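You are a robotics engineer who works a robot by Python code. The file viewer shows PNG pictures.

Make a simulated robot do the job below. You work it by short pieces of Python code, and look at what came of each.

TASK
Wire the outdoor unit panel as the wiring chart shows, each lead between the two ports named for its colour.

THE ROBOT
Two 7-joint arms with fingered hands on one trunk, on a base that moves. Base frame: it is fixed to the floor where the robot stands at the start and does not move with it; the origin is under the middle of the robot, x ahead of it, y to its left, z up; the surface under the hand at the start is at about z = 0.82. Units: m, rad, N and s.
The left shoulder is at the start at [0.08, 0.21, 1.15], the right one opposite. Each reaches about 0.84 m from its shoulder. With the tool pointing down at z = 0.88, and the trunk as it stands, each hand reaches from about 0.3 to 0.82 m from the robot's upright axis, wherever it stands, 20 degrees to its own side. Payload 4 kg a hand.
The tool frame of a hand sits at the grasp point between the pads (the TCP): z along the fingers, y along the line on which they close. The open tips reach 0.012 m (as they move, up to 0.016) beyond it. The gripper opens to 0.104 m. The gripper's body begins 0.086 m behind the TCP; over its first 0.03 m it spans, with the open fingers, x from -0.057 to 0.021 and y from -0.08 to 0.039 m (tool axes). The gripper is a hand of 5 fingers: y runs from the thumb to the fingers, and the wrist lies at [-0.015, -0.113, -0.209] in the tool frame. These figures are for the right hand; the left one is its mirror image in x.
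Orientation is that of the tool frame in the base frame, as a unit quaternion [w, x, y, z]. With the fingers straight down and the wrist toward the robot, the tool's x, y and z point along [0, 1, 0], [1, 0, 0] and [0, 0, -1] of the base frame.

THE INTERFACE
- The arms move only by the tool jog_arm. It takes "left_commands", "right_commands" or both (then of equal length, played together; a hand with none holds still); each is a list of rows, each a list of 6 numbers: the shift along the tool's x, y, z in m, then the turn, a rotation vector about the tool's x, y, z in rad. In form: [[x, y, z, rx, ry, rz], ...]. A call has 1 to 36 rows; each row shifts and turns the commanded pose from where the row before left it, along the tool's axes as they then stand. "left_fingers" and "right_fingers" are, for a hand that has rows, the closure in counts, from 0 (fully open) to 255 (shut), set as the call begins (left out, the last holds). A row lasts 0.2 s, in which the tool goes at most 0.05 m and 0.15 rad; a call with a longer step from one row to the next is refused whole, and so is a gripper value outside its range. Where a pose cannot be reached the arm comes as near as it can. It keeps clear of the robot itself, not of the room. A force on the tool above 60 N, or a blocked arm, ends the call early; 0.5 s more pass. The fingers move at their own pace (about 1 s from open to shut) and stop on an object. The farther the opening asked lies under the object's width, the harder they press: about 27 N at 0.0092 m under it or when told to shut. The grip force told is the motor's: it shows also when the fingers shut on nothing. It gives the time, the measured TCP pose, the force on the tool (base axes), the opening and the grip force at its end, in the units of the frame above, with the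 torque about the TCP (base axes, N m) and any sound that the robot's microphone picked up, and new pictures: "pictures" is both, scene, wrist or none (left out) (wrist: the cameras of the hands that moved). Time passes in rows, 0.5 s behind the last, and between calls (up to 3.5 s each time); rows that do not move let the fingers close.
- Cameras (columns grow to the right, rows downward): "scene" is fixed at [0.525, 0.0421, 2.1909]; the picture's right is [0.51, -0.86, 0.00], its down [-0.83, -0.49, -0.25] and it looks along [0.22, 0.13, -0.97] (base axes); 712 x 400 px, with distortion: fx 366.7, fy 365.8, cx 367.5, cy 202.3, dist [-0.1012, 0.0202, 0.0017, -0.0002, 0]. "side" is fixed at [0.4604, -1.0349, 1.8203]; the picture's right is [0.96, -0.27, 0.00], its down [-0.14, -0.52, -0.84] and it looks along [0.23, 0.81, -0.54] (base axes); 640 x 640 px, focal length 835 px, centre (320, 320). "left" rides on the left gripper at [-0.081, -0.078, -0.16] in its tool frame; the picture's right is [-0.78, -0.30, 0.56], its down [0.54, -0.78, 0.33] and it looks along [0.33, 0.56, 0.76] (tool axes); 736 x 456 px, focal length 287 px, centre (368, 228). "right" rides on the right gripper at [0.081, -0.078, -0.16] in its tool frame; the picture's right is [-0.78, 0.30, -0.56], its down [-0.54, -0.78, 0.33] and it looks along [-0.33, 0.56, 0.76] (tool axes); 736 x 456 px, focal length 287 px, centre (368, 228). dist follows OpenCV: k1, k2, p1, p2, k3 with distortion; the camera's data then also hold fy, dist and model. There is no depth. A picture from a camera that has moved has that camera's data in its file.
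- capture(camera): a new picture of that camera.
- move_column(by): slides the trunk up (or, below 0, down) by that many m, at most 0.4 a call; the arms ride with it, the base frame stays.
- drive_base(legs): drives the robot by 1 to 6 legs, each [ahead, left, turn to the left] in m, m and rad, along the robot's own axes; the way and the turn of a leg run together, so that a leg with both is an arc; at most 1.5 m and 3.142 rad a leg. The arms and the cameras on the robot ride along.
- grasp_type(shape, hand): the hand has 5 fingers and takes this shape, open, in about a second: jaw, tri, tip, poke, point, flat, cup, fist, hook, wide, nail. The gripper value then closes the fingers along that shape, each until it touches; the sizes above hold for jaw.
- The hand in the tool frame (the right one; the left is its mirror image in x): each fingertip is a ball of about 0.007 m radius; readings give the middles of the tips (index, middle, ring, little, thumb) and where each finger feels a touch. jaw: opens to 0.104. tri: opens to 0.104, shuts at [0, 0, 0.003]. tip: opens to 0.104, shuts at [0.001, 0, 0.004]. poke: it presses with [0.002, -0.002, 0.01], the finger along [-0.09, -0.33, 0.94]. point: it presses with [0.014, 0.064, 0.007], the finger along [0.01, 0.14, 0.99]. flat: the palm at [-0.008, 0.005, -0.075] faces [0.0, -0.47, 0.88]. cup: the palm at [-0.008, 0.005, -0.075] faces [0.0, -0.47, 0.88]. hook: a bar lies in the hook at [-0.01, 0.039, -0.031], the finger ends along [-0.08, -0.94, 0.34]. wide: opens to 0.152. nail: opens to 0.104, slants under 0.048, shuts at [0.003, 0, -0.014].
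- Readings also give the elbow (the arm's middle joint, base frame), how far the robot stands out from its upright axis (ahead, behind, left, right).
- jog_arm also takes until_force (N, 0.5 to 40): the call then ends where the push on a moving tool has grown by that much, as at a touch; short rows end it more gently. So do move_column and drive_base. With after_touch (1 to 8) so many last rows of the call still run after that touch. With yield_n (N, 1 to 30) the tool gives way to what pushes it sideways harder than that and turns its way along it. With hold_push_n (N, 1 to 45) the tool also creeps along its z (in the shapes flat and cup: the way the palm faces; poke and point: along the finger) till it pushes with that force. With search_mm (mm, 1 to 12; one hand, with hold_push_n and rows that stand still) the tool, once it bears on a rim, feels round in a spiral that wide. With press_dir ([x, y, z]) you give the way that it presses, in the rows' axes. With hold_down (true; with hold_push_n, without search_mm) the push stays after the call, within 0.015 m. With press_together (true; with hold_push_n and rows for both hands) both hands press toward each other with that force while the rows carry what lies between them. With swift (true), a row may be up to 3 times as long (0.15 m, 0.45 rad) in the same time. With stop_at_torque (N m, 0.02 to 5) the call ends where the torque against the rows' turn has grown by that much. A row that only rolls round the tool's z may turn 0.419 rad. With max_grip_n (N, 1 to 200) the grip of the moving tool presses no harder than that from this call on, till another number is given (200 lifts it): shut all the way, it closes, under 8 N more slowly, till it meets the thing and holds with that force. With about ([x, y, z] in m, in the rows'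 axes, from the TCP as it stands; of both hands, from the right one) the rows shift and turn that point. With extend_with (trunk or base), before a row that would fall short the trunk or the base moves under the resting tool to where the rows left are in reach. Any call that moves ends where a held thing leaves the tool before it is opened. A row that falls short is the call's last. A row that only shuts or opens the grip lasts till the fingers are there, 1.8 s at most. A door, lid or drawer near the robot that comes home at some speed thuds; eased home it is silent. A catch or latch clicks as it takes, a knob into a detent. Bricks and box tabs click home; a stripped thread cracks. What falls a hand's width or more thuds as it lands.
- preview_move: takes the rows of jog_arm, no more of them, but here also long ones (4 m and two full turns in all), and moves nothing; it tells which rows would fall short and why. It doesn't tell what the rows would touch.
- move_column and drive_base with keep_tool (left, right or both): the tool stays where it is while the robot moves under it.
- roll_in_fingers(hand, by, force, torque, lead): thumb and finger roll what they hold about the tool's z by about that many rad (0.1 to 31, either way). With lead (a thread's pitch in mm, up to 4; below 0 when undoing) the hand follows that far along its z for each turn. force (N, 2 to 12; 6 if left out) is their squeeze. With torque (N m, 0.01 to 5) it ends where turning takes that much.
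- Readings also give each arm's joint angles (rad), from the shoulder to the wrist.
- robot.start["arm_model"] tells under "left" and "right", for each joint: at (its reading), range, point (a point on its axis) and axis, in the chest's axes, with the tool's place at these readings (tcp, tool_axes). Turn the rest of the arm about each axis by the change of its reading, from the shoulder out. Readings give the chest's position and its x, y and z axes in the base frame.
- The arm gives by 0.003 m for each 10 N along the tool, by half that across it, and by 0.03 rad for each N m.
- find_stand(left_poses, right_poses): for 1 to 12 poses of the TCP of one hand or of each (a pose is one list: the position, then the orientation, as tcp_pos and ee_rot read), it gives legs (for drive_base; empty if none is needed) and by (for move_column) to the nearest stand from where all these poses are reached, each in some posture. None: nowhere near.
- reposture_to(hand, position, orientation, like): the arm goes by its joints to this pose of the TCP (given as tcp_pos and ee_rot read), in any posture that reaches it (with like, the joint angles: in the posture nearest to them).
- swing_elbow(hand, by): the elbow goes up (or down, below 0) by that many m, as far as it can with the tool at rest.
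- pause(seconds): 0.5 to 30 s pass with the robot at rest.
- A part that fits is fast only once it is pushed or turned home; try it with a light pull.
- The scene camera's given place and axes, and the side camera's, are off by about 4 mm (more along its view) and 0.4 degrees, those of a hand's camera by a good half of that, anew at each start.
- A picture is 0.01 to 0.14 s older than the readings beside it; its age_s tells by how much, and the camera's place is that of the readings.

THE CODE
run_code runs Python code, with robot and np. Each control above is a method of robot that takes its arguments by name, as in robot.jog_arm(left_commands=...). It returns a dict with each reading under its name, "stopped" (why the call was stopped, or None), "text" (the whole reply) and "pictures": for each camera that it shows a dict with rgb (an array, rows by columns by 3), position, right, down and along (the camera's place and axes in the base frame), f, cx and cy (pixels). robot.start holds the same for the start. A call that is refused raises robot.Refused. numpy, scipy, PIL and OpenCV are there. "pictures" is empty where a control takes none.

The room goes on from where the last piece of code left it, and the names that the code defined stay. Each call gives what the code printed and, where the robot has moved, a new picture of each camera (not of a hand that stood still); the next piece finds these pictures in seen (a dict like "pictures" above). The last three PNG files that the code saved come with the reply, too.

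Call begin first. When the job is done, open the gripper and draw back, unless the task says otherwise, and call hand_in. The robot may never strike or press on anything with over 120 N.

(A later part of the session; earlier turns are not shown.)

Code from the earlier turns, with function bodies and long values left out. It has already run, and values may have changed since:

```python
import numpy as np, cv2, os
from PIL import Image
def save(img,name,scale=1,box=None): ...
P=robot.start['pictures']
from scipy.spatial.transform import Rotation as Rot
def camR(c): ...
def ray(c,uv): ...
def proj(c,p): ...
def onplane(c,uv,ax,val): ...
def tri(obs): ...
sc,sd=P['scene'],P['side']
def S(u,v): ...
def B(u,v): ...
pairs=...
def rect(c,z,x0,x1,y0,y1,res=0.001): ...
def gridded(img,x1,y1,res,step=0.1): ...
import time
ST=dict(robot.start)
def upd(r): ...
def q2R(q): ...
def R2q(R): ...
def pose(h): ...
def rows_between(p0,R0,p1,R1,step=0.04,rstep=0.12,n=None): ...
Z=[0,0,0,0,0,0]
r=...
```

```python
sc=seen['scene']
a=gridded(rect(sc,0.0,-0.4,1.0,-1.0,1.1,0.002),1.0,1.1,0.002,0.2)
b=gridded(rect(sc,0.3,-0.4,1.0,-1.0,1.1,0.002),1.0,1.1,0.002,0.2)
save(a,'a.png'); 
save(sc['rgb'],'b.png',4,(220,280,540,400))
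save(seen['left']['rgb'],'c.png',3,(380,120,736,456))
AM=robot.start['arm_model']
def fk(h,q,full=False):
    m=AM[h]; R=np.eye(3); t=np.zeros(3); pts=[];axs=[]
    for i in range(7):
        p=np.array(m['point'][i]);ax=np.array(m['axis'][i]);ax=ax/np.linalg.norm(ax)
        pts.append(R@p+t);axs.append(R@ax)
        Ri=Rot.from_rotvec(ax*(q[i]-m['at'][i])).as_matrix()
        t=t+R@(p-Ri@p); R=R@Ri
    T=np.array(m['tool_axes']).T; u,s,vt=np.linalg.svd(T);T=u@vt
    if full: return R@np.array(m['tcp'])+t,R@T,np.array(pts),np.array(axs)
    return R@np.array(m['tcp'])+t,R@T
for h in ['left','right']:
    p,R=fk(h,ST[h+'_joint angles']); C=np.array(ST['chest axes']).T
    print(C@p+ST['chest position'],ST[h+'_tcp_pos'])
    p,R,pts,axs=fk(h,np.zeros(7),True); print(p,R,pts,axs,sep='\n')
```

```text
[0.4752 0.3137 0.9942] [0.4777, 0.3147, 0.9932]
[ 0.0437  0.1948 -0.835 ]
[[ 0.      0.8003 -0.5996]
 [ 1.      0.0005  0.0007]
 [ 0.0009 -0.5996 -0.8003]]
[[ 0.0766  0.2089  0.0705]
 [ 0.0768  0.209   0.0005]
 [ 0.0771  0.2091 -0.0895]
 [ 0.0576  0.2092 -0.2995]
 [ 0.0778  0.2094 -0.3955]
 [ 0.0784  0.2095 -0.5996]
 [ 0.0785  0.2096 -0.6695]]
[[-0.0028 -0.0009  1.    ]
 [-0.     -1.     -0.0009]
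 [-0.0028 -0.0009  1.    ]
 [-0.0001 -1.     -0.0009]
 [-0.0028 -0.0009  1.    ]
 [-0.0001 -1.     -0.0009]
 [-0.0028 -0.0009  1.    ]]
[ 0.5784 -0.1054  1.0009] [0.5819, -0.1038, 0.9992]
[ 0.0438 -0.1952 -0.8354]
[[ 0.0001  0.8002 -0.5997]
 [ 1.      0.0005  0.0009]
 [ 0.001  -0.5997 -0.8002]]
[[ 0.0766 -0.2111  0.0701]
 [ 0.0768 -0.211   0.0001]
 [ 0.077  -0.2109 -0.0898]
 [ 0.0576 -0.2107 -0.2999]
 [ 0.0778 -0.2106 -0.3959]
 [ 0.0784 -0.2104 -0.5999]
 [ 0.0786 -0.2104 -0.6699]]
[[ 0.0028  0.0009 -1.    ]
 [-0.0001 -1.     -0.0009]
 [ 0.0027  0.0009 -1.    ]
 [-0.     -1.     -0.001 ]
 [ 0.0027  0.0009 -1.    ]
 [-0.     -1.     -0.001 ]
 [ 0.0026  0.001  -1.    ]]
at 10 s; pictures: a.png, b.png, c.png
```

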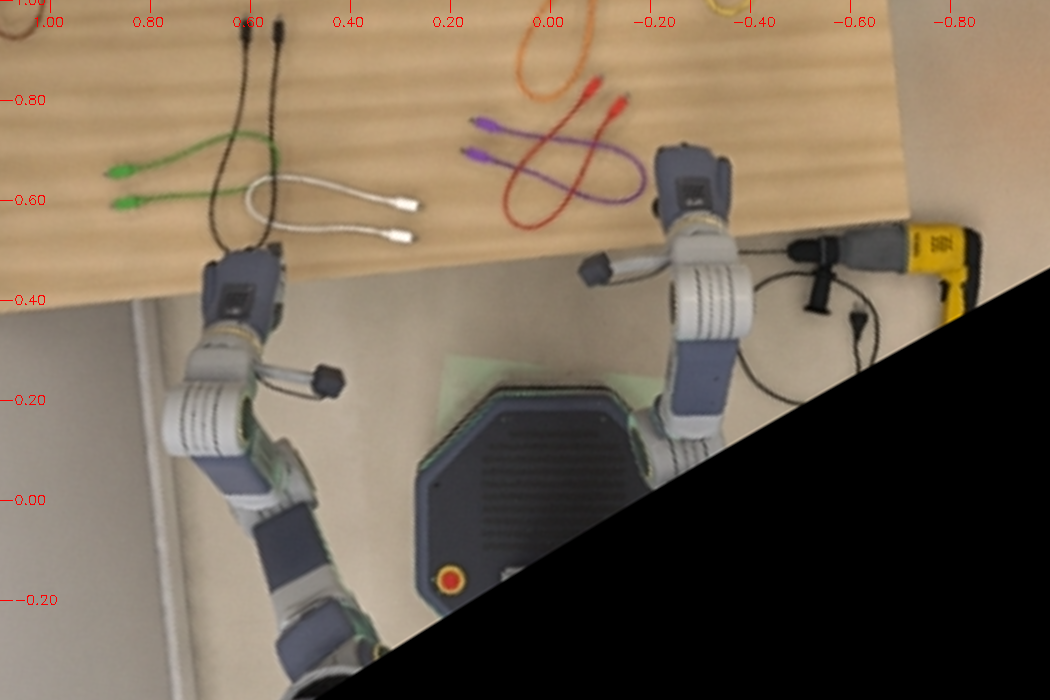

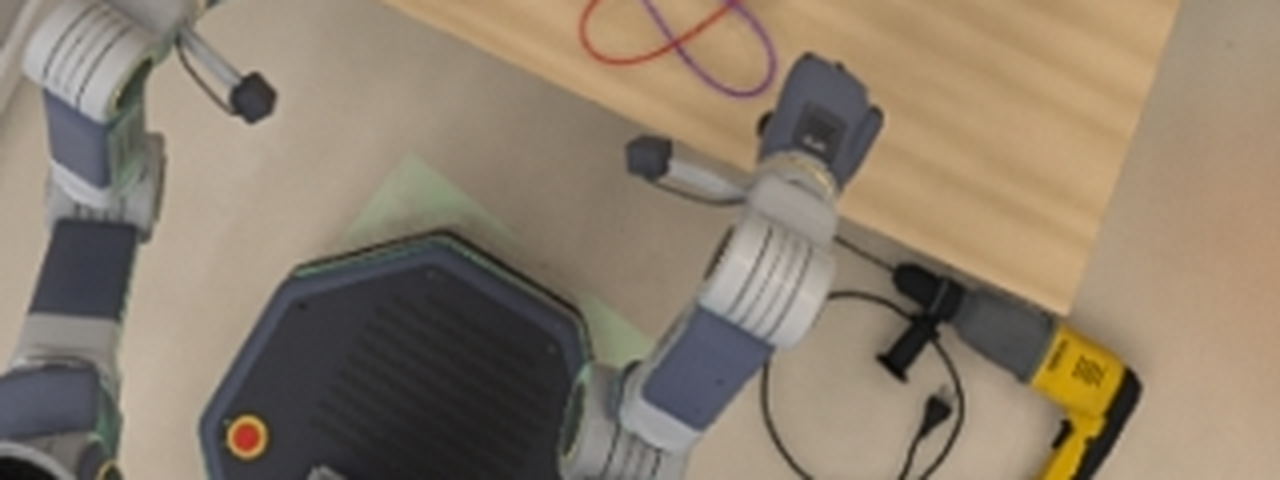

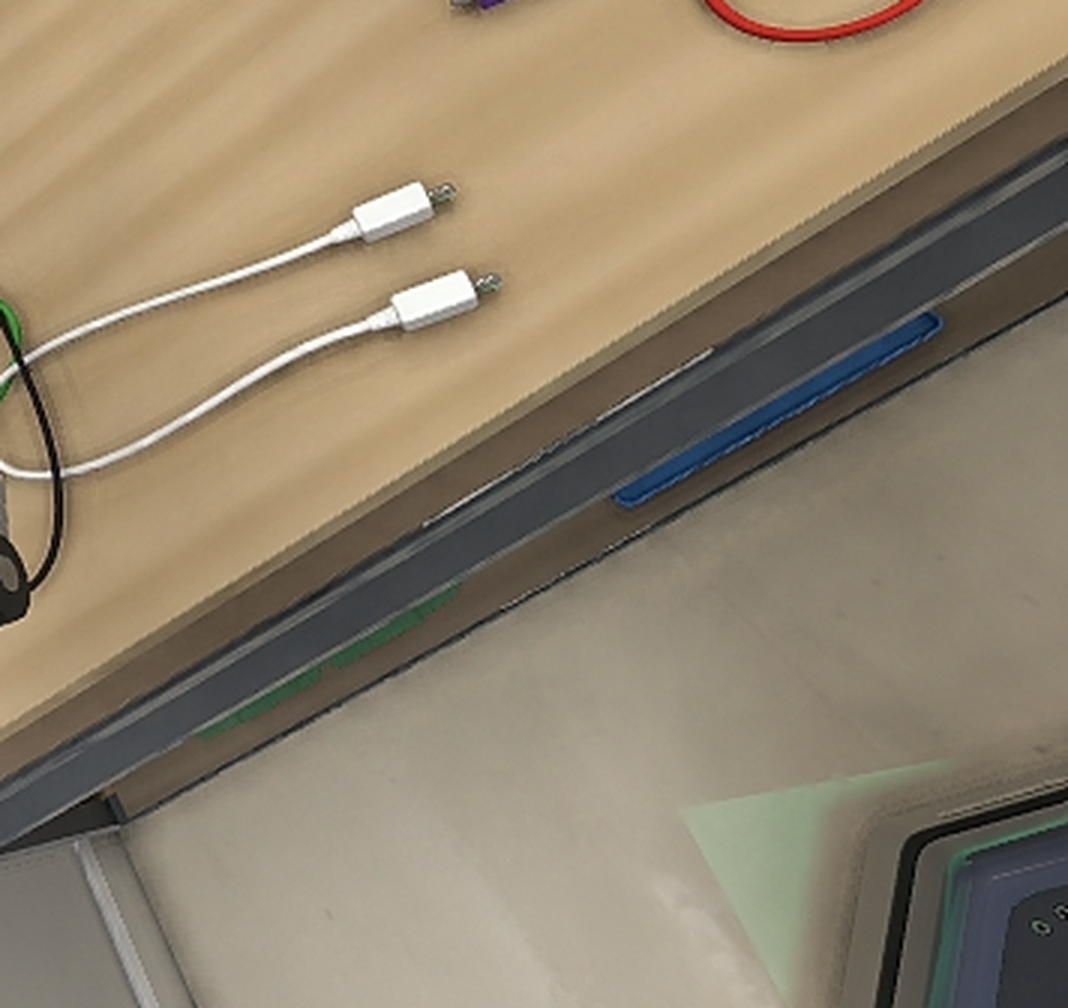

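```python
lib='''
import numpy as np, cv2
from PIL import Image
from scipy.spatial.transform import Rotation as Rot
YAW=0.0995
def Rz(a): c,s=np.cos(a),np.sin(a); return np.array([[c,-s,0],[s,c,0],[0,0,1.]])
def Rx(a): c,s=np.cos(a),np.sin(a); return np.array([[1,0,0],[0,c,-s],[0,s,c]])
def Ry(a): c,s=np.cos(a),np.sin(a); return np.array([[c,0,s],[0,1,0],[-s,0,c]])
RW=Rz(YAW)
def toW(p): return np.array(p,float)@RW
def toB(p): return np.array(p,float)@RW.T
def rod(a,t):
    K=np.array([[0,-a[2],a[1]],[a[2],0,-a[0]],[-a[1],a[0],0]]); return np.eye(3)+np.sin(t)*K+(1-np.cos(t))*K@K
_M={}
for _h in ['left','right']:
    m=AM[_h]; T=np.array(m['tool_axes']).T; u_,s_,vt_=np.linalg.svd(T)
    ax=np.array(m['axis']); ax/=np.linalg.norm(ax,axis=1)[:,None]
    _M[_h]=(np.array(m['point']),ax,np.array(m['at']),np.array(m['tcp']),u_@vt_,np.array(m['range']))
def fk(h,q,full=False):
    Pt,Ax,at,tcp,T,rg=_M[h]; R=np.eye(3); t=np.zeros(3); pts=[];axs=[]
    for i in range(7):
        p=Pt[i]; pts.append(R@p+t);axs.append(R@Ax[i])
        Ri=rod(Ax[i],q[i]-at[i]); t=t+R@(p-Ri@p); R=R@Ri
    if full: return R@tcp+t,R@T,np.array(pts),np.array(axs)
    return R@tcp+t,R@T
def ik(h,p,R,q0,it=60,marg=0.05,center=0.0):
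    rg=_M[h][5]; q=np.array(q0,float); lo=rg[:,0]+marg; hi=rg[:,1]-marg; lo[3]=0.25
    for k in range(it):
        pp,RR,pts,axs=fk(h,q,True)
        e=np.r_[p-pp,0.3*cv2.Rodrigues(R@RR.T)[0].ravel()]
        if np.linalg.norm(e)<2e-4 and (center==0 or k>25): break
        J=np.vstack([np.cross(axs,pp-pts).T,0.3*axs.T])
        w=np.ones(7)
        for _ in range(3):
            Jw=J*w; Ji=Jw.T@np.linalg.inv(Jw@Jw.T+1e-4*np.eye(6)); dq=Ji@e
            if center:
                x=(q-(lo+hi)/2)/((hi-lo)/2); g=-center*x**3*w; dq=dq+(g-Ji@(Jw@g))
            bad=((q<=lo)&(dq<0))|((q>=hi)&(dq>0))
            if not (bad&(w>0)).any(): break
            w[bad]=0
        n=np.abs(dq).max()
        if n>0.3: dq*=0.3/n
        q=np.clip(q+dq,lo,hi)
    return q,np.linalg.norm(e)
def toolR(h,yaw,tau=55,roll=0,pitch=0):
    # W-frame tool orientation: plug axis at yaw (deg from +u), tool z tau deg below it, rolled about the plug axis (+: hand leans to the right)
    t=np.radians(tau); z=np.array([np.cos(t),0,-np.sin(t)]); y=np.array([0,-1.,0]) if h=='right' else np.array([0,1.,0])
    R=np.stack([np.cross(y,z),y,z],1)
    return Rz(np.radians(yaw))@Ry(np.radians(pitch))@Rx(np.radians(roll))@R
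def inchest(stand,p,R):
    u,v,hd,zc=stand; C=Rz(np.radians(hd)); return C.T@(np.array(p)-[u,v,zc]),C.T@R
_rng=np.random.default_rng(0)
def iks(h,stand,p,R,n=8):
    pc,Rc=inchest(stand,p,R); rg=_M[h][5]; out=[]
    for i in range(n):
        q0=_M[h][2] if i==0 else _rng.uniform(rg[:,0],rg[:,1])*np.array([.6,.8,.8,.8,.8,.8,.8])
        q,e=ik(h,pc,Rc,q0,center=0.3)
        if e<2e-3: out.append(q)
    return out
'''
open('lib1.py','w').write(lib); exec(lib)
L=seen['left']
for nm,uv in {'shelf':(380+600/3,120+555/3),'shelf2':(380+200/3,120+775/3),'edge':(380+600/3,120+345/3),'apron_top':(380+600/3,120+435/3),'apron_bot':(380+600/3,120+490/3),'foot':(380+125/3,120+822/3)}.items():
    print(nm,[toW(onplane(L,uv,2,z)).round(3).tolist() for z in (0,0.15,0.3,0.7,0.82)])
print(toolR('right',0,55,90))
t0=time.time()
for stand in [(0.19,-0.1,60,1.15),(0.19,-0.1,45,1.2),(0.19,0.0,70,1.2)]:
    print(stand)
    for p in [(1.07,0.13,0.963),(1.07,0.13,1.12),(1.07,-0.24,0.963),(1.07,-0.24,1.12)]:
        print(p,[len(iks('right',stand,p,toolR('right',0,55,ro),4)) for ro in (0,45,90)])
print(time.time()-t0)
```

```text
shelf [[0.53, 0.095, 0.0], [0.516, 0.108, 0.15], [0.502, 0.121, 0.3], [0.465, 0.156, 0.7], [0.454, 0.166, 0.82]]
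shelf2 [[0.535, 0.609, 0.0], [0.52, 0.556, 0.15], [0.506, 0.502, 0.3], [0.467, 0.358, 0.7], [0.455, 0.315, 0.82]]
edge [[0.709, -0.056, 0.0], [0.671, -0.024, 0.15], [0.634, 0.009, 0.3], [0.535, 0.096, 0.7], [0.505, 0.123, 0.82]]
apron_top [[0.629, 0.011, 0.0], [0.602, 0.035, 0.15], [0.575, 0.059, 0.3], [0.504, 0.123, 0.7], [0.483, 0.142, 0.82]]
apron_bot [[0.583, 0.051, 0.0], [0.562, 0.069, 0.15], [0.541, 0.088, 0.3], [0.486, 0.138, 0.7], [0.469, 0.153, 0.82]]
foot [[0.53, 0.728, -0.0], [0.516, 0.659, 0.15], [0.502, 0.589, 0.3], [0.465, 0.404, 0.7], [0.454, 0.349, 0.82]]
[[ 0.8192  0.      0.5736]
 [-0.5736 -0.      0.8192]
 [ 0.     -1.     -0.    ]]
(0.19, -0.1, 60, 1.15)
(1.07, 0.13, 0.963) [0, 3, 2]
(1.07, 0.13, 1.12) [0, 0, 1]
(1.07, -0.24, 0.963) [4, 4, 0]
(1.07, -0.24, 1.12) [3, 2, 0]
(0.19, -0.1, 45, 1.2)
(1.07, 0.13, 0.963) [0, 0, 4]
(1.07, 0.13, 1.12) [0, 0, 2]
(1.07, -0.24, 0.963) [4, 4, 0]
(1.07, -0.24, 1.12) [4, 4, 4]
(0.19, 0.0, 70, 1.2)
(1.07, 0.13, 0.963) [3, 3, 4]
(1.07, 0.13, 1.12) [3, 4, 1]
(1.07, -0.24, 0.963) [3, 1, 0]
(1.07, -0.24, 1.12) [3, 0, 0]
3.315263271331787
at 10 s; pictures: none, as the robot has not moved
```

```python
lib='''
def wpose(h):
    p,R=pose(h); return toW(p),RW.T@R
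def stand():
    x,y,hd=ST['robot x, y, heading']; p=toW([x,y,0]); return (p[0],p[1],np.degrees(hd-YAW),ST['chest position'][2])
def brief(r,h=None):
    s='t=%.0f stopped=%s'%(r['clock'],r['stopped'])
    for hh in ([h] if h else ['left','right']):
        p,R=wpose(hh); s+=' | %s p=%s F=%s w=%.4f g=%.1f'%(hh[0],p.round(4),toW(r.get(hh+'_mean force',r[hh+'_wrist_force'])).round(1),r[hh+'_gripper_width'],r[hh+'_gripper_force'])
    known=('clock','left_','right_','trunk travel','robot x','stands out','chest ','left joints allow','right joints allow')
    ex=[l for l in r['text'].split(chr(10)) if not l.startswith(known) or 'touch' in l]
    print(s,' ; '.join(ex))
def drive_to(u,v,hd,keep=None,order='turn'):
    u0,v0,h0,_=stand(); legs=[]
    dh=np.radians(hd-h0)
    hh=np.radians(hd if order=='turn' else h0)
    d=Rz(hh).T@np.array([u-u0,v-v0,0])
    T=[[0,0,float(dh)]] if abs(dh)>0.01 else []; M=[[float(d[0]),float(d[1]),0]] if np.linalg.norm(d)>0.003 else []
    legs=T+M if order=='turn' else M+T
    if not legs: return
    r=upd(robot.drive_base(legs=legs,**({'keep_tool':keep} if keep else {}))); print('stand',np.round(stand(),3),r['stopped']); return r
def column(z,keep=None):
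    d=z-ST['chest position'][2]
    if abs(d)<0.004: return
    r=upd(robot.move_column(by=float(d),**({'keep_tool':keep} if keep else {}))); 
    if r['stopped']: print('column',r['stopped'])
    return r
Z=[0.,0,0,0,0,0]
def mkrows(h,wps,step=0.04,rstep=0.12):
    p,R=wpose(h); rows=[]
    for p1,R1 in wps:
        p1=p if p1 is None else np.array(p1,float); R1=R if R1 is None else R1
        rows+=rows_between(p,R,p1,R1,step,rstep); p,R=p1,R1
    return rows
def jog(h,rows,fingers=None,**kw):
    r=None
    for i in range(0,len(rows),36):
        a={h+'_commands':rows[i:i+36]}
        if fingers is not None: a[h+'_fingers']=int(fingers)
        r=upd(robot.jog_arm(**a,**kw))
        if r['stopped']: break
    return r
def err(h,p,R):
    p0,R0=wpose(h); return np.array(p)-p0,np.degrees(Rot.from_matrix(R@R0.T).as_rotvec())
def go(h,wps,step=0.04,rstep=0.12,fingers=None,quiet=False,**kw):
    r=jog(h,mkrows(h,wps,step,rstep),fingers,**kw)
    if not quiet or r['stopped']: brief(r,h)
    return r
def prev(h,wps):
    rows=mkrows(h,wps,0.5,0.5); r=robot.preview_move(**{h+'_commands':rows}); return r
def cap(name):
    r=robot.capture(camera=name); return r['pictures'][name]
def camW(c):
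    d=dict(c); d['position']=toW(c['position'])
    for k in ('right','down','along'): d[k]=toW(c[k])
    return d
'''
open('lib2.py','w').write(lib); exec(lib)
r=upd(robot.grasp_type(shape='tip',hand='left'))
r=drive_to(0.185,0.0,0); print(r['text'])
```

```text
stand [ 0.182  0.003 -0.029  1.15 ] None
clock: 15.3
left_tcp_pos: [0.6255, 0.3813, 0.9941]
left_ee_rot: [0.0, 0.67, 0.742, -0.002]
left_wrist_force: [0.6, -0.2, -1.3]
left_torque: [0.01, 0.01, 0.01]
left_gripper_width: 0.0978
left_gripper_force: 0.1
left_shape: tip
left_fingertips: [[0.0002, 0.0572, 0.0026], [0.0089, -0.0037, -0.0484], [0.025, -0.0078, -0.0551], [0.0355, -0.0089, -0.0618], [-0.0006, -0.0603, 0.0016]]
left_joint angles: [0.658, 0.815, -0.311, 1.92, 0.496, -2.014, 0.005]
left_elbow: [0.382, 0.3801, 0.9296]
right_tcp_pos: [0.77, -0.0262, 0.9997]
right_ee_rot: [0.0, 0.671, 0.742, -0.001]
right_wrist_force: [-0.7, -0.5, 0.0]
right_torque: [-0.01, -0.01, -0.02]
right_gripper_width: 0.0
right_gripper_force: 26.6
right_shape: tip
right_fingertips: [[0.0033, -0.0059, 0.0008], [-0.0092, -0.0038, -0.0476], [-0.0255, -0.0078, -0.0567], [-0.0374, -0.0077, -0.062], [-0.0073, 0.0033, 0.0003]]
right_joint angles: [-0.367, 0.956, 0.194, 1.552, -0.29, -1.838, 0.03]
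right_elbow: [0.4879, -0.0724, 0.9622]
trunk travel left (down, up): [-0.525, 0.315]
robot x, y, heading: [0.1811, 0.0208, 0.099]
stands out: [0.624, 0.27, 0.406, 0.292]
chest position: [0.1833, 0.0195, 1.15]
chest axes: [[0.9949, 0.1007, -0.0026], [-0.1007, 0.9949, -0.0009], [0.0025, 0.0011, 1.0]]
at 15 s; pictures: scene, right, left, side
```

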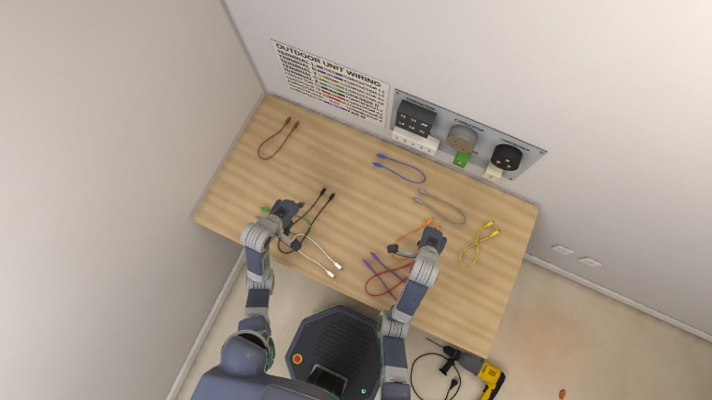

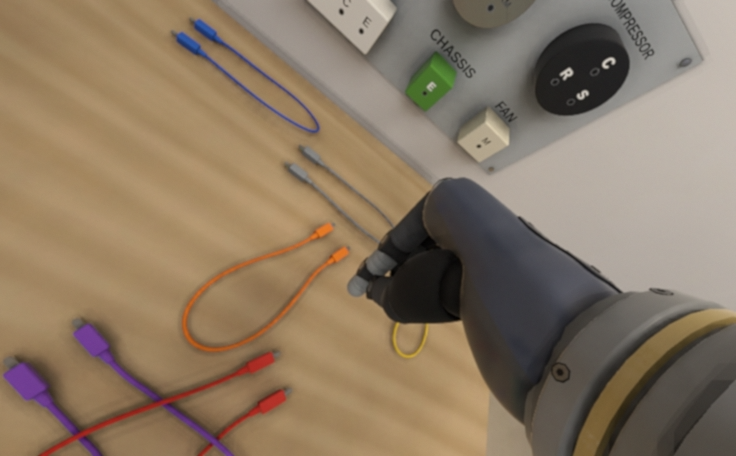

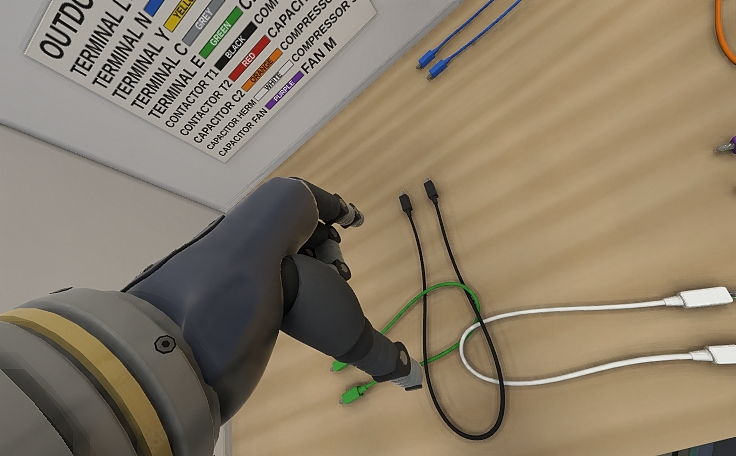

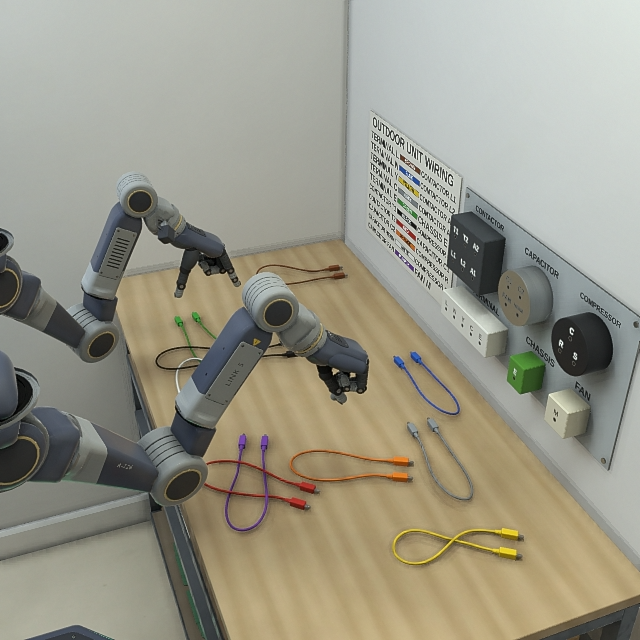

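```python
r=upd(robot.jog_arm(left_commands=[Z]*2,right_commands=[Z]*2,left_fingers=190,right_fingers=190))
column(1.27)
R0=np.array([[0,1,0],[1,0,0],[0,0,-1.]]).T
Rl=Ry(np.radians(-65))@R0
print(prev('left',[((0.92,0.42,1.12),Rl),((0.97,0.2,1.08),Rl)])['text'])
r=go('left',[((0.92,0.42,1.12),Rl)])
print(err('left',(0.92,0.42,1.12),Rl),toW(ST['left_elbow']))
views=[]
c=camW(cap('left')); views.append(('left',c,wpose('left')))
def wallrect(c,u,v1,v0,z1,z0,res):
    vs=np.arange(v1,v0,-res); zs=np.arange(z1,z0,-res); Zg,V=np.meshgrid(zs,vs,indexing='ij')
    uv=proj(c,np.stack([np.full(V.size,u),V.ravel(),Zg.ravel()],1)).reshape(*V.shape,2).astype(np.float32)
    return cv2.remap(c['rgb'],uv[...,0],uv[...,1],cv2.INTER_CUBIC)
save(wallrect(c,1.135,0.66,0.15,1.23,0.9,0.0005),'a.png')
```

```text
every row is in reach
left fingertips at the last pose, as now bent (base frame): [[0.957, 0.297, 1.097], [0.9, 0.3, 1.097], [0.89, 0.315, 1.097], [0.882, 0.326, 1.099], [0.939, 0.295, 1.06]]
t=24 stopped=None | l p=[0.9201 0.4202 1.1206] F=[ 0.1 -0.6 -0.3] w=0.0253 g=0.1 
(array([-0.0001, -0.0002, -0.0006]), array([ 0.1471, -0.1023,  0.0314])) [0.4157 0.3065 1.0325]
at 24 s; pictures: scene, right, left, side, a.png
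```

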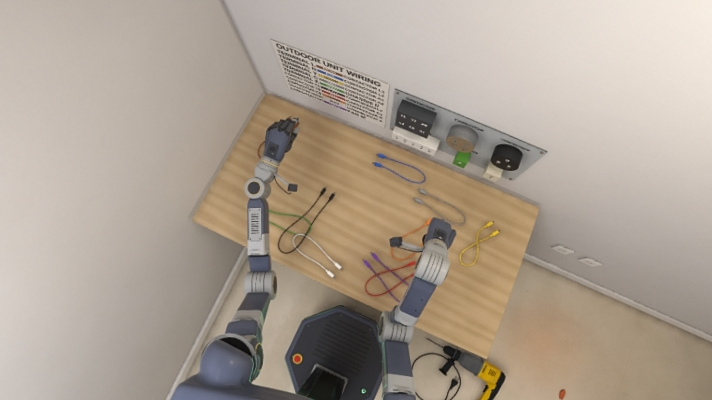

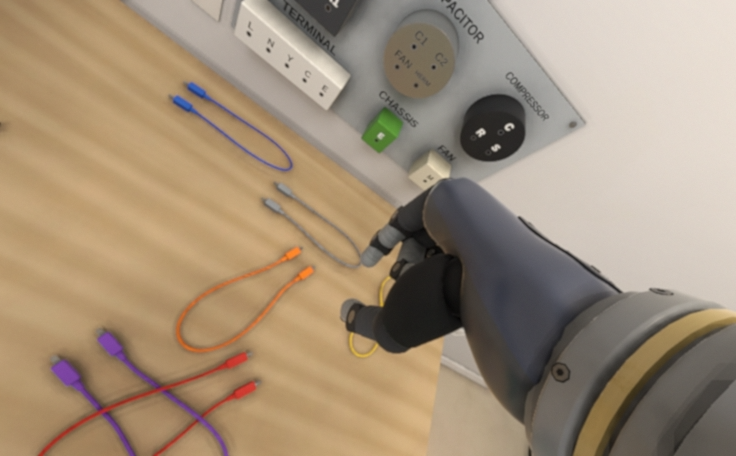

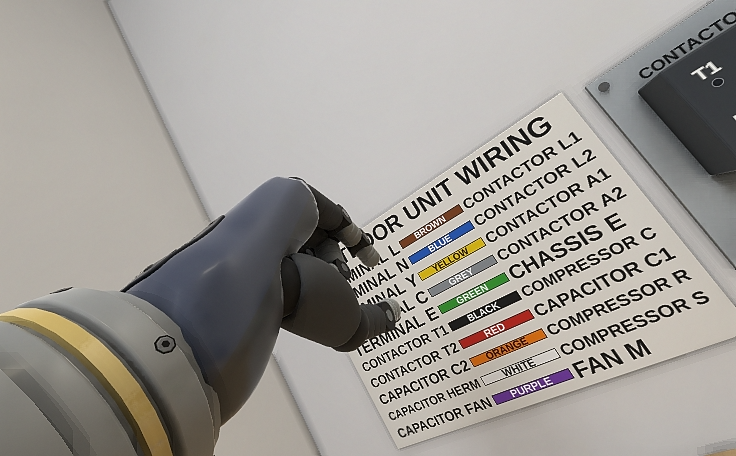

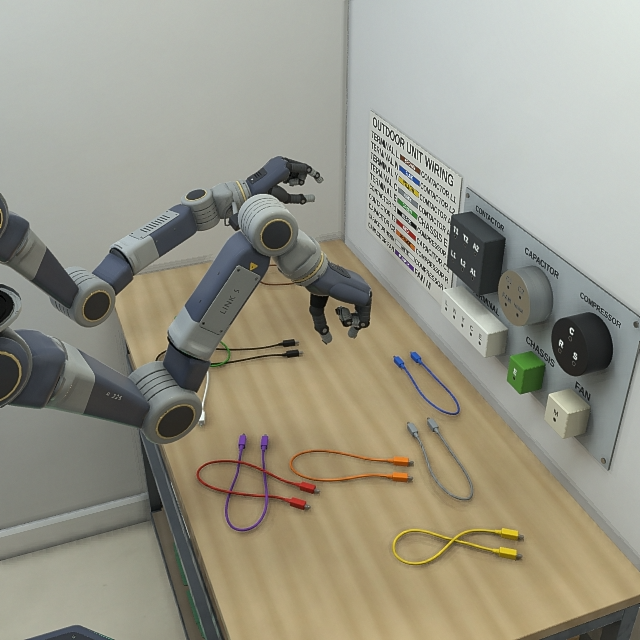

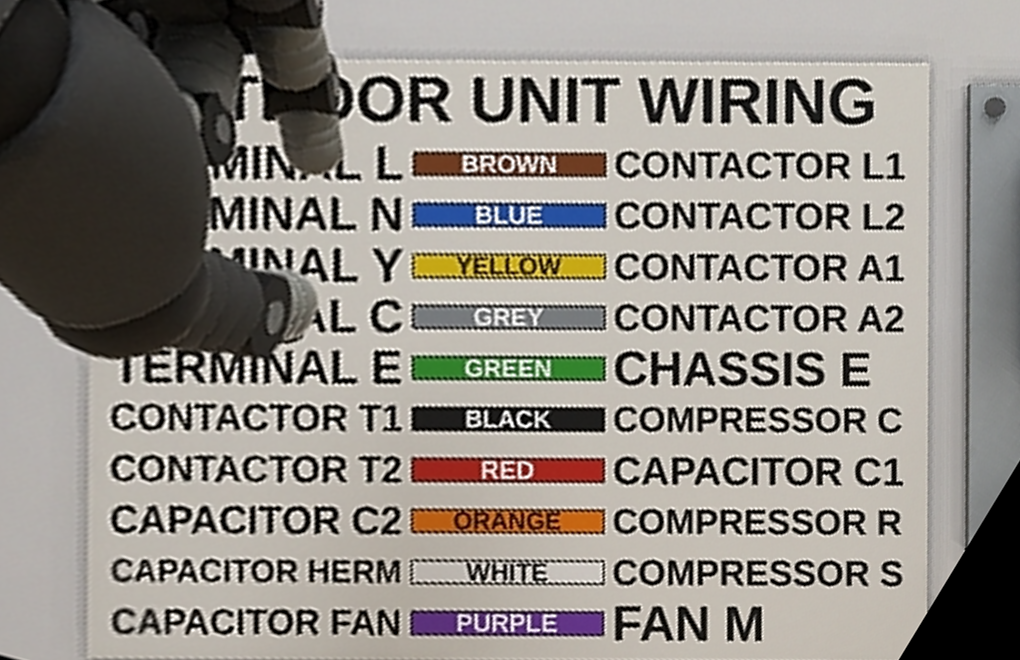

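```python
CH={'brown':('L','L1'),'blue':('N','L2'),'yellow':('Y','A1'),'grey':('C','A2'),'green':('E','chE'),'black':('T1','cC'),'red':('T2','C1'),'orange':('C2','cR'),'white':('HERM','cS'),'purple':('FAN','M')}
go('right',[((0.70,-0.40,1.12),None)])
def snap(h):
    robot.pause(seconds=0.5); r=robot.capture(camera=h); upd({k:v for k,v in r.items() if k not in('text',)}); c=camW(r['pictures'][h]); return c
tg=[((0.96,0.22,1.10),Rl),((0.97,0.16,1.00),Rl),((0.96,0.08,1.12),Rl),((0.95,0.02,1.02),Rl),((0.94,-0.06,1.10),Rz(np.radians(-10))@Rl),((0.92,-0.10,1.03),Rz(np.radians(-10))@Rl)]
print(prev('left',tg)['text'])
views=[]
ims=[]
for p,R in tg:
    r=go('left',[(p,R)]); print('  elbow',toW(ST['left_elbow']))
    if r['stopped']: break
    c=snap('left'); views.append(('left',c,wpose('left')))
    ims.append(wallrect(c,1.085,0.2,-0.32,1.18,0.92,0.0008))
save(np.vstack([np.hstack(ims[i:i+2]) for i in range(0,len(ims)-1,2)]),'a.png')
print(robot.capture(camera='left').keys())
```

```text
t=27 stopped=None | r p=[ 0.7026 -0.4     1.1179] F=[-0.3  0.   0.4] w=0.0260 g=0.0 
left hand would fall short: row 4, 6 (row 4: joint 7 at its end (1 is at the shoulder); short by 0.022 m and 0.0 rad; another posture of the arm reaches the last pose; with extend_with the robot looks for a place from which the rows are in reach)
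left fingertips at the last pose, as now bent (base frame): [[0.937, -0.008, 1.043], [0.881, 0.006, 1.043], [0.874, 0.022, 1.044], [0.868, 0.034, 1.046], [0.919, -0.006, 1.007]]
t=29 stopped=None | l p=[0.9608 0.2191 1.0988] F=[ 0.3 -0.1  0.4] w=0.0253 g=0.0 
  elbow [0.4302 0.1943 1.022 ]
t=32 stopped=None | l p=[0.9683 0.163  0.9991] F=[-0.6  0.9 -0.1] w=0.0253 g=0.1 
  elbow [0.4371 0.1227 1.0464]
t=33 stopped=None | l p=[0.9597 0.0794 1.1219] F=[-0.4 -0.4 -0.2] w=0.0253 g=0.1 
  elbow [0.4196 0.0669 1.059 ]
t=35 stopped=None | l p=[0.9519 0.0283 1.0364] F=[-0.1  0.5 -0.3] w=0.0256 g=0.0 left hand out of reach, approached as far as the arm can: row 3 (row 3: joint 7 at its end (1 is at the shoulder); short by 0.02 m and 0.0 rad)
  elbow [0.4374 0.0057 1.1459]
t=37 stopped=None | l p=[ 0.9399 -0.0582  1.1017] F=[-0.2 -0.4  0.4] w=0.0256 g=0.1 
  elbow [ 0.4152 -0.0258  1.1601]
t=38 stopped=None | l p=[ 0.9271 -0.0847  1.0557] F=[-0.3 -0.2 -0.1] w=0.0256 g=0.1 left hand out of reach, approached as far as the arm can: row 2 (row 2: joint 7 at its end (1 is at the shoulder); short by 0.005 m and 0.0 rad)
  elbow [ 0.4145 -0.0231  1.1606]
dict_keys(['stopped', 'text', 'taken', 'pictures'])
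at 39 s; pictures: scene, right, left, side, a.png
```

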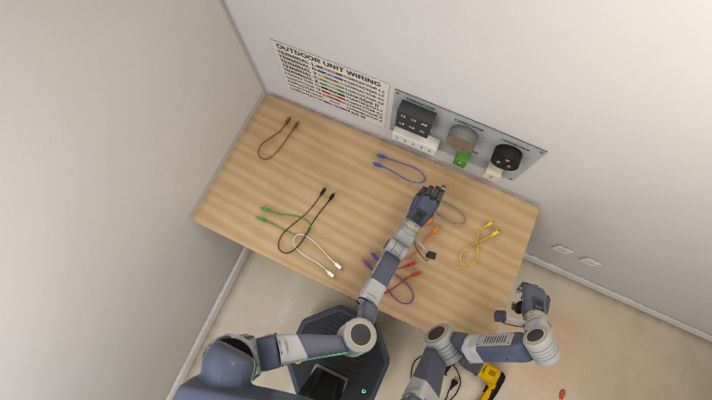

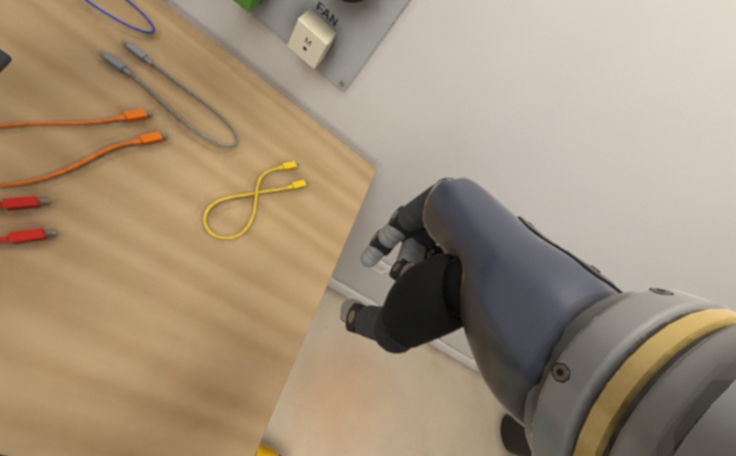

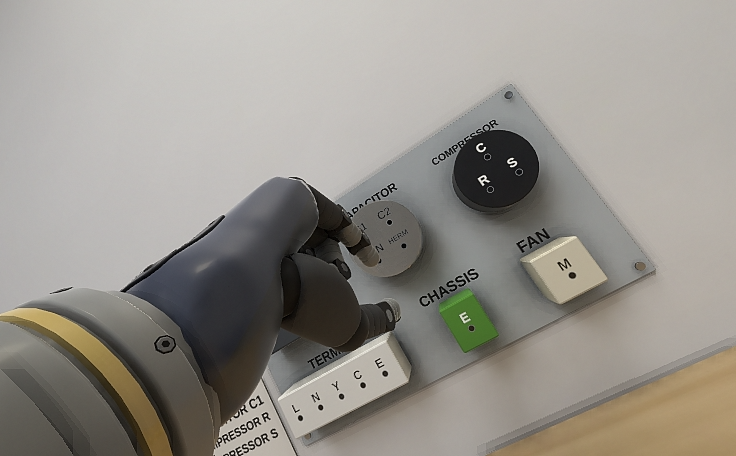

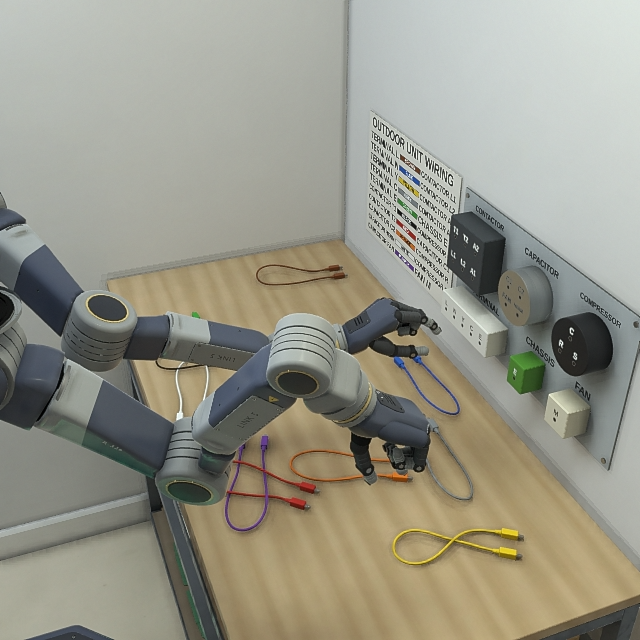

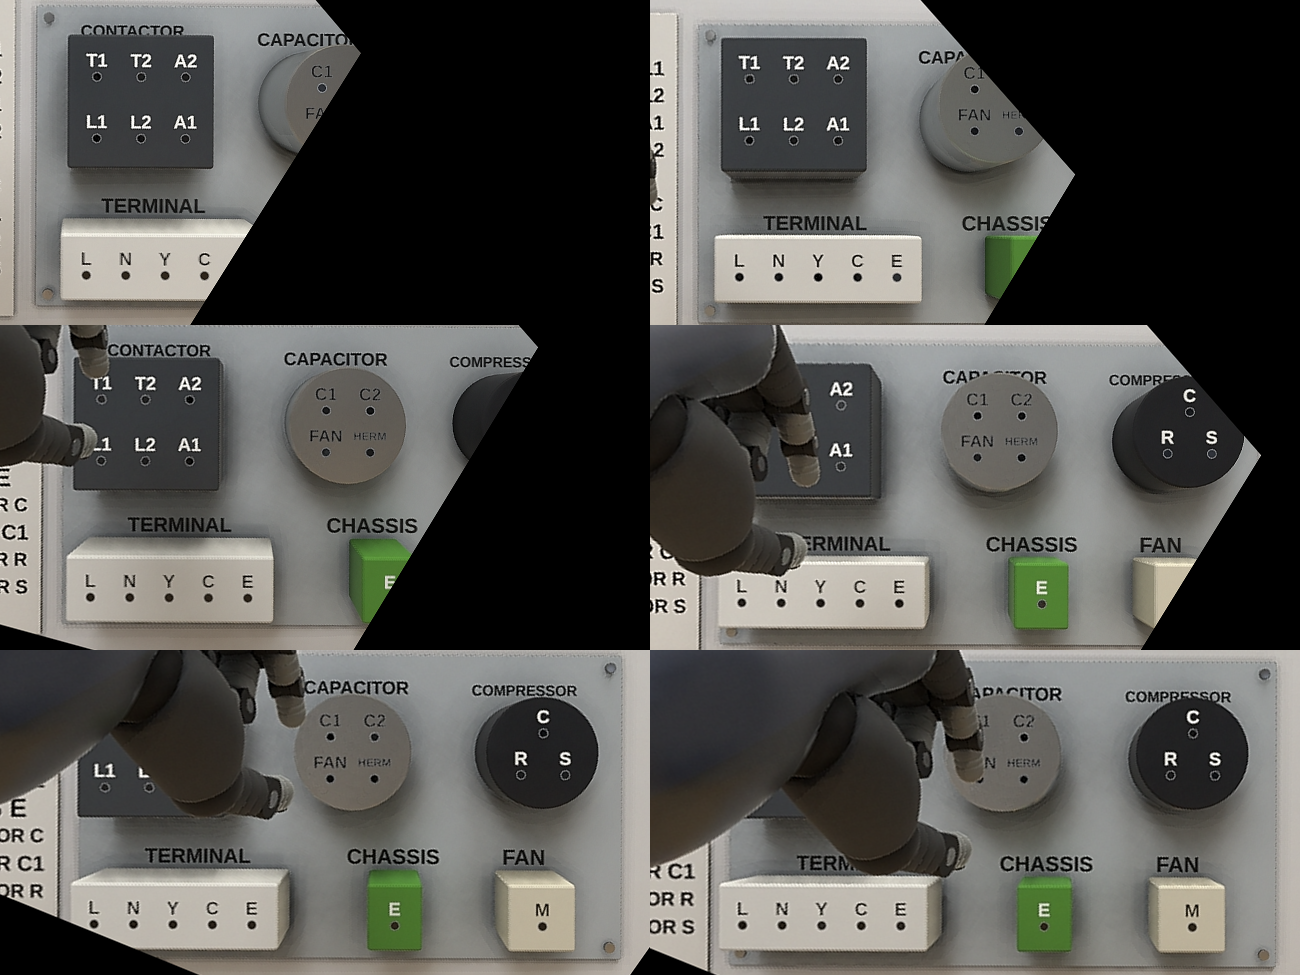

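```python
print(ST['left_joint angles'],ST['right_joint angles'])
approx=[{'T1':(97,77),'T2':(141,77),'A2':(186,77),'L1':(96,138),'L2':(141,139),'A1':(185,139),'L':(86,275),'N':(125,275),'Y':(165,275),'C':(204,275),'C1':(322,88)},
{'T1':(99,79),'T2':(143,79),'A2':(188,79),'L1':(99,140),'L2':(143,141),'A1':(188,141),'L':(89,277),'N':(128,277),'Y':(168,277),'C':(207,277),'E':(247,277),'C1':(324,89),'FAN':(324,131),'HERM':(369,131)},
{'T1':(101,74),'T2':(145,74),'A2':(190,74),'L2':(145,136),'A1':(190,136),'L':(90,272),'N':(130,272),'Y':(169,272),'C':(208,272),'E':(248,273),'C1':(326,86),'C2':(370,86),'FAN':(326,127),'HERM':(370,127)},
{'A2':(191,80),'A1':(191,142),'L':(91,278),'N':(131,278),'Y':(170,278),'C':(210,278),'E':(249,278),'C1':(327,91),'C2':(371,91),'FAN':(327,132),'HERM':(371,132),'chE':(391,279),'cC':(540,87),'cR':(517,129),'cS':(562,129)},
{'L1':(105,137),'L2':(149,137),'L':(94,274),'N':(133,274),'Y':(172,274),'C':(212,275),'E':(251,275),'C1':(330,87),'C2':(374,87),'FAN':(330,129),'HERM':(374,129),'chE':(394,276),'M':(542,276),'cC':(543,83),'cR':(521,125),'cS':(565,125)},
{'L':(93,275),'N':(132,275),'Y':(172,275),'C':(211,275),'E':(251,276),'C2':(374,87),'HERM':(374,129),'chE':(394,277),'M':(542,277),'cC':(543,83),'cR':(521,125),'cS':(565,125)}]
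def findport(c,p,win=0.004,res=0.0002):
    # circular edge fit on a face-on patch round p
    H=win+0.0055
    im=wallrect(c,p[0],p[1]+H,p[1]-H,p[2]+H,p[2]-H,res).astype(np.float32).mean(2)
    r=int(0.0048/res); yy,xx=np.mgrid[-r:r+1,-r:r+1]; d=np.hypot(xx,yy)*res
    inner=(d<0.0026).astype(np.float32); ring=((d>0.0031)&(d<0.0042)).astype(np.float32)
    k=cv2.GaussianBlur(ring/ring.sum()-inner/inner.sum(),(0,0),1.5)
    s=cv2.matchTemplate(np.log(im+20),k,cv2.TM_CCORR)
    s=cv2.GaussianBlur(s,(0,0),1.5)
    _,mx,_,loc=cv2.minMaxLoc(s)
    q=np.array([p[0],p[1]+H-(loc[0]+r)*res,p[2]+H-(loc[1]+r)*res]); return q,mx
OBS=[]
for i,ap in enumerate(approx):
    c=views[i][1]
    for k,(a,b) in ap.items():
        q,mx=findport(c,(1.085,0.2-a*0.0008,1.18-b*0.0008),0.002)
        OBS.append((i,k,proj(c,q)))
names=sorted({k for _,k,_ in OBS})
PORT={}
for k in names:
    PORT[k],e=tri([(views[i][1],uv) for i,kk,uv in OBS if kk==k]); print(k,PORT[k],e)
c=views[1][1]; p=PORT['L']
save(np.hstack([wallrect(c,1.085,PORT[k][1]+0.012,PORT[k][1]-0.012,PORT[k][2]+0.012,PORT[k][2]-0.012,0.0001)[:240,:240] for k in ['L','Y','L2','FAN']]),'a.png')
```

```text
[-0.918, 1.183, 1.759, 0.763, 1.569, -0.621, -2.998] [0.26, 0.977, 0.426, 1.607, 0.002, -1.984, -0.609]
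A1 [1.0923 0.0497 1.0691] [0.0005, 0.0009, 0.0011, 0.0012]
A2 [1.0926 0.0496 1.1194] [0.0004, 0.0007, 0.0011, 0.0013]
C [1.0918 0.0341 0.9574] [0.0008, 0.0009, 0.001, 0.0011, 0.0008, 0.0008]
C1 [ 1.0929 -0.0626  1.111 ] [0.0005, 0.0011, 0.0009, 0.0014, 0.0006]
C2 [ 1.0949 -0.0987  1.1111] [0.0005, 0.0011, 0.0004, 0.0011]
E [1.0915 0.0016 0.9576] [0.0007, 0.001, 0.0014, 0.0007, 0.0006]
FAN [ 1.0927 -0.0623  1.0768] [0.001, 0.0008, 0.0015, 0.0004]
HERM [ 1.0923 -0.0984  1.0767] [0.0008, 0.0007, 0.0016, 0.0006, 0.0006]
L [1.0921 0.1308 0.9577] [0.0008, 0.001, 0.0011, 0.0011, 0.0007, 0.0008]
L1 [1.0934 0.1222 1.0696] [0.0007, 0.0004, 0.0003]
L2 [1.0932 0.0858 1.0696] [0.0009, 0.0006, 0.0008, 0.0003]
M [ 1.0876 -0.2345  0.9579] [0.0002, 0.0002]
N [1.0922 0.0986 0.9576] [0.0008, 0.001, 0.0011, 0.0012, 0.0007, 0.0009]
T1 [1.093  0.1221 1.1203] [0.0008, 0.0004, 0.0007]
T2 [1.0925 0.0858 1.1201] [0.0008, 0.0004, 0.0007]
Y [1.0919 0.0663 0.9575] [0.0008, 0.001, 0.0011, 0.0012, 0.0006, 0.001]
cC [ 1.0955 -0.2377  1.1143] [0.0009, 0.0005, 0.0011]
cR [ 1.096  -0.2195  1.08  ] [0.0008, 0.0005, 0.0011]
cS [ 1.0957 -0.256   1.0798] [0.0009, 0.0005, 0.0011]
chE [ 1.0945 -0.1151  0.9557] [0.0008, 0.0007, 0.001]
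at 39 s; pictures: a.png
```

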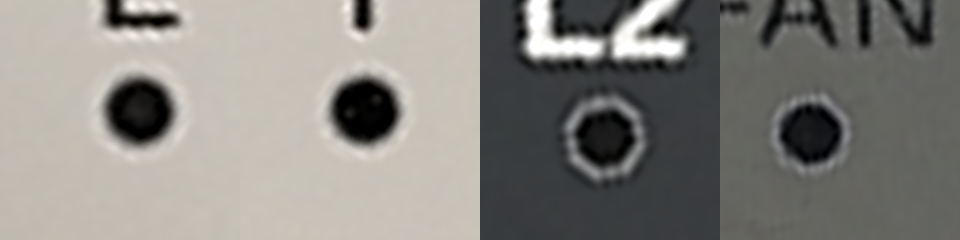

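```python
lib='''
def chestpose(h,pc,Rc):
    u,v,hd,zc=stand(); C=Rz(np.radians(hd)); return C@np.array(pc)+[u,v,zc],C@Rc
def repost(h,p,R,like=None):
    a=dict(hand=h,position=[float(x) for x in toB(p)],orientation=R2q(RW@R))
    if like is not None: a['like']=[float(x) for x in like]
    r=upd(robot.reposture_to(**a)); brief(r,h); return r
def armpts(h,st,q):
    u,v,hd,zc=st; C=Rz(np.radians(hd)); p,R,pts,axs=fk(h,q,True); return pts@C.T+[u,v,zc]
def margin(h,q):
    rg=_M[h][5]; return np.minimum(q-rg[:,0],rg[:,1]-q)
RDOWN=np.array([[0,1,0],[1,0,0],[0,0,-1.]]).T
def snap(h):
    upd(robot.pause(seconds=0.5)); return camW(robot.capture(camera=h)['pictures'][h])
'''
open('lib3.py','w').write(lib); exec(lib)
go('left',[((0.80,0.15,1.12),Ry(np.radians(-40))@R0)])
print(ST['left_joint angles'])
for pc,Rc in [((0.42,0.28,-0.12),Ry(np.radians(-20))@RDOWN),((0.40,0.25,-0.10),Ry(np.radians(-30))@RDOWN)]:
    q,e=ik('left',np.array(pc),Rc,AM['left']['at'],center=0.3); print(q,e,fk('left',q,True)[2][3])
```

```text
t=41 stopped=None | l p=[0.8022 0.1519 1.1203] F=[-0.4  0.6 -2.2] w=0.0256 g=0.0 
[-1.033, 1.637, 1.864, 1.869, 0.002, -0.806, -1.77]
[ 1.1599  0.7489 -0.7289  2.3657  0.7289 -1.7284  0.2894] 0.00013391933161629478 [ 0.1424  0.3917 -0.2291]
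[ 1.1864  0.6794 -0.7696  2.5156  0.6568 -1.6477  0.3306] 0.010007837493679055 [ 0.131   0.3787 -0.2417]
at 41 s; pictures: scene, left, side
```

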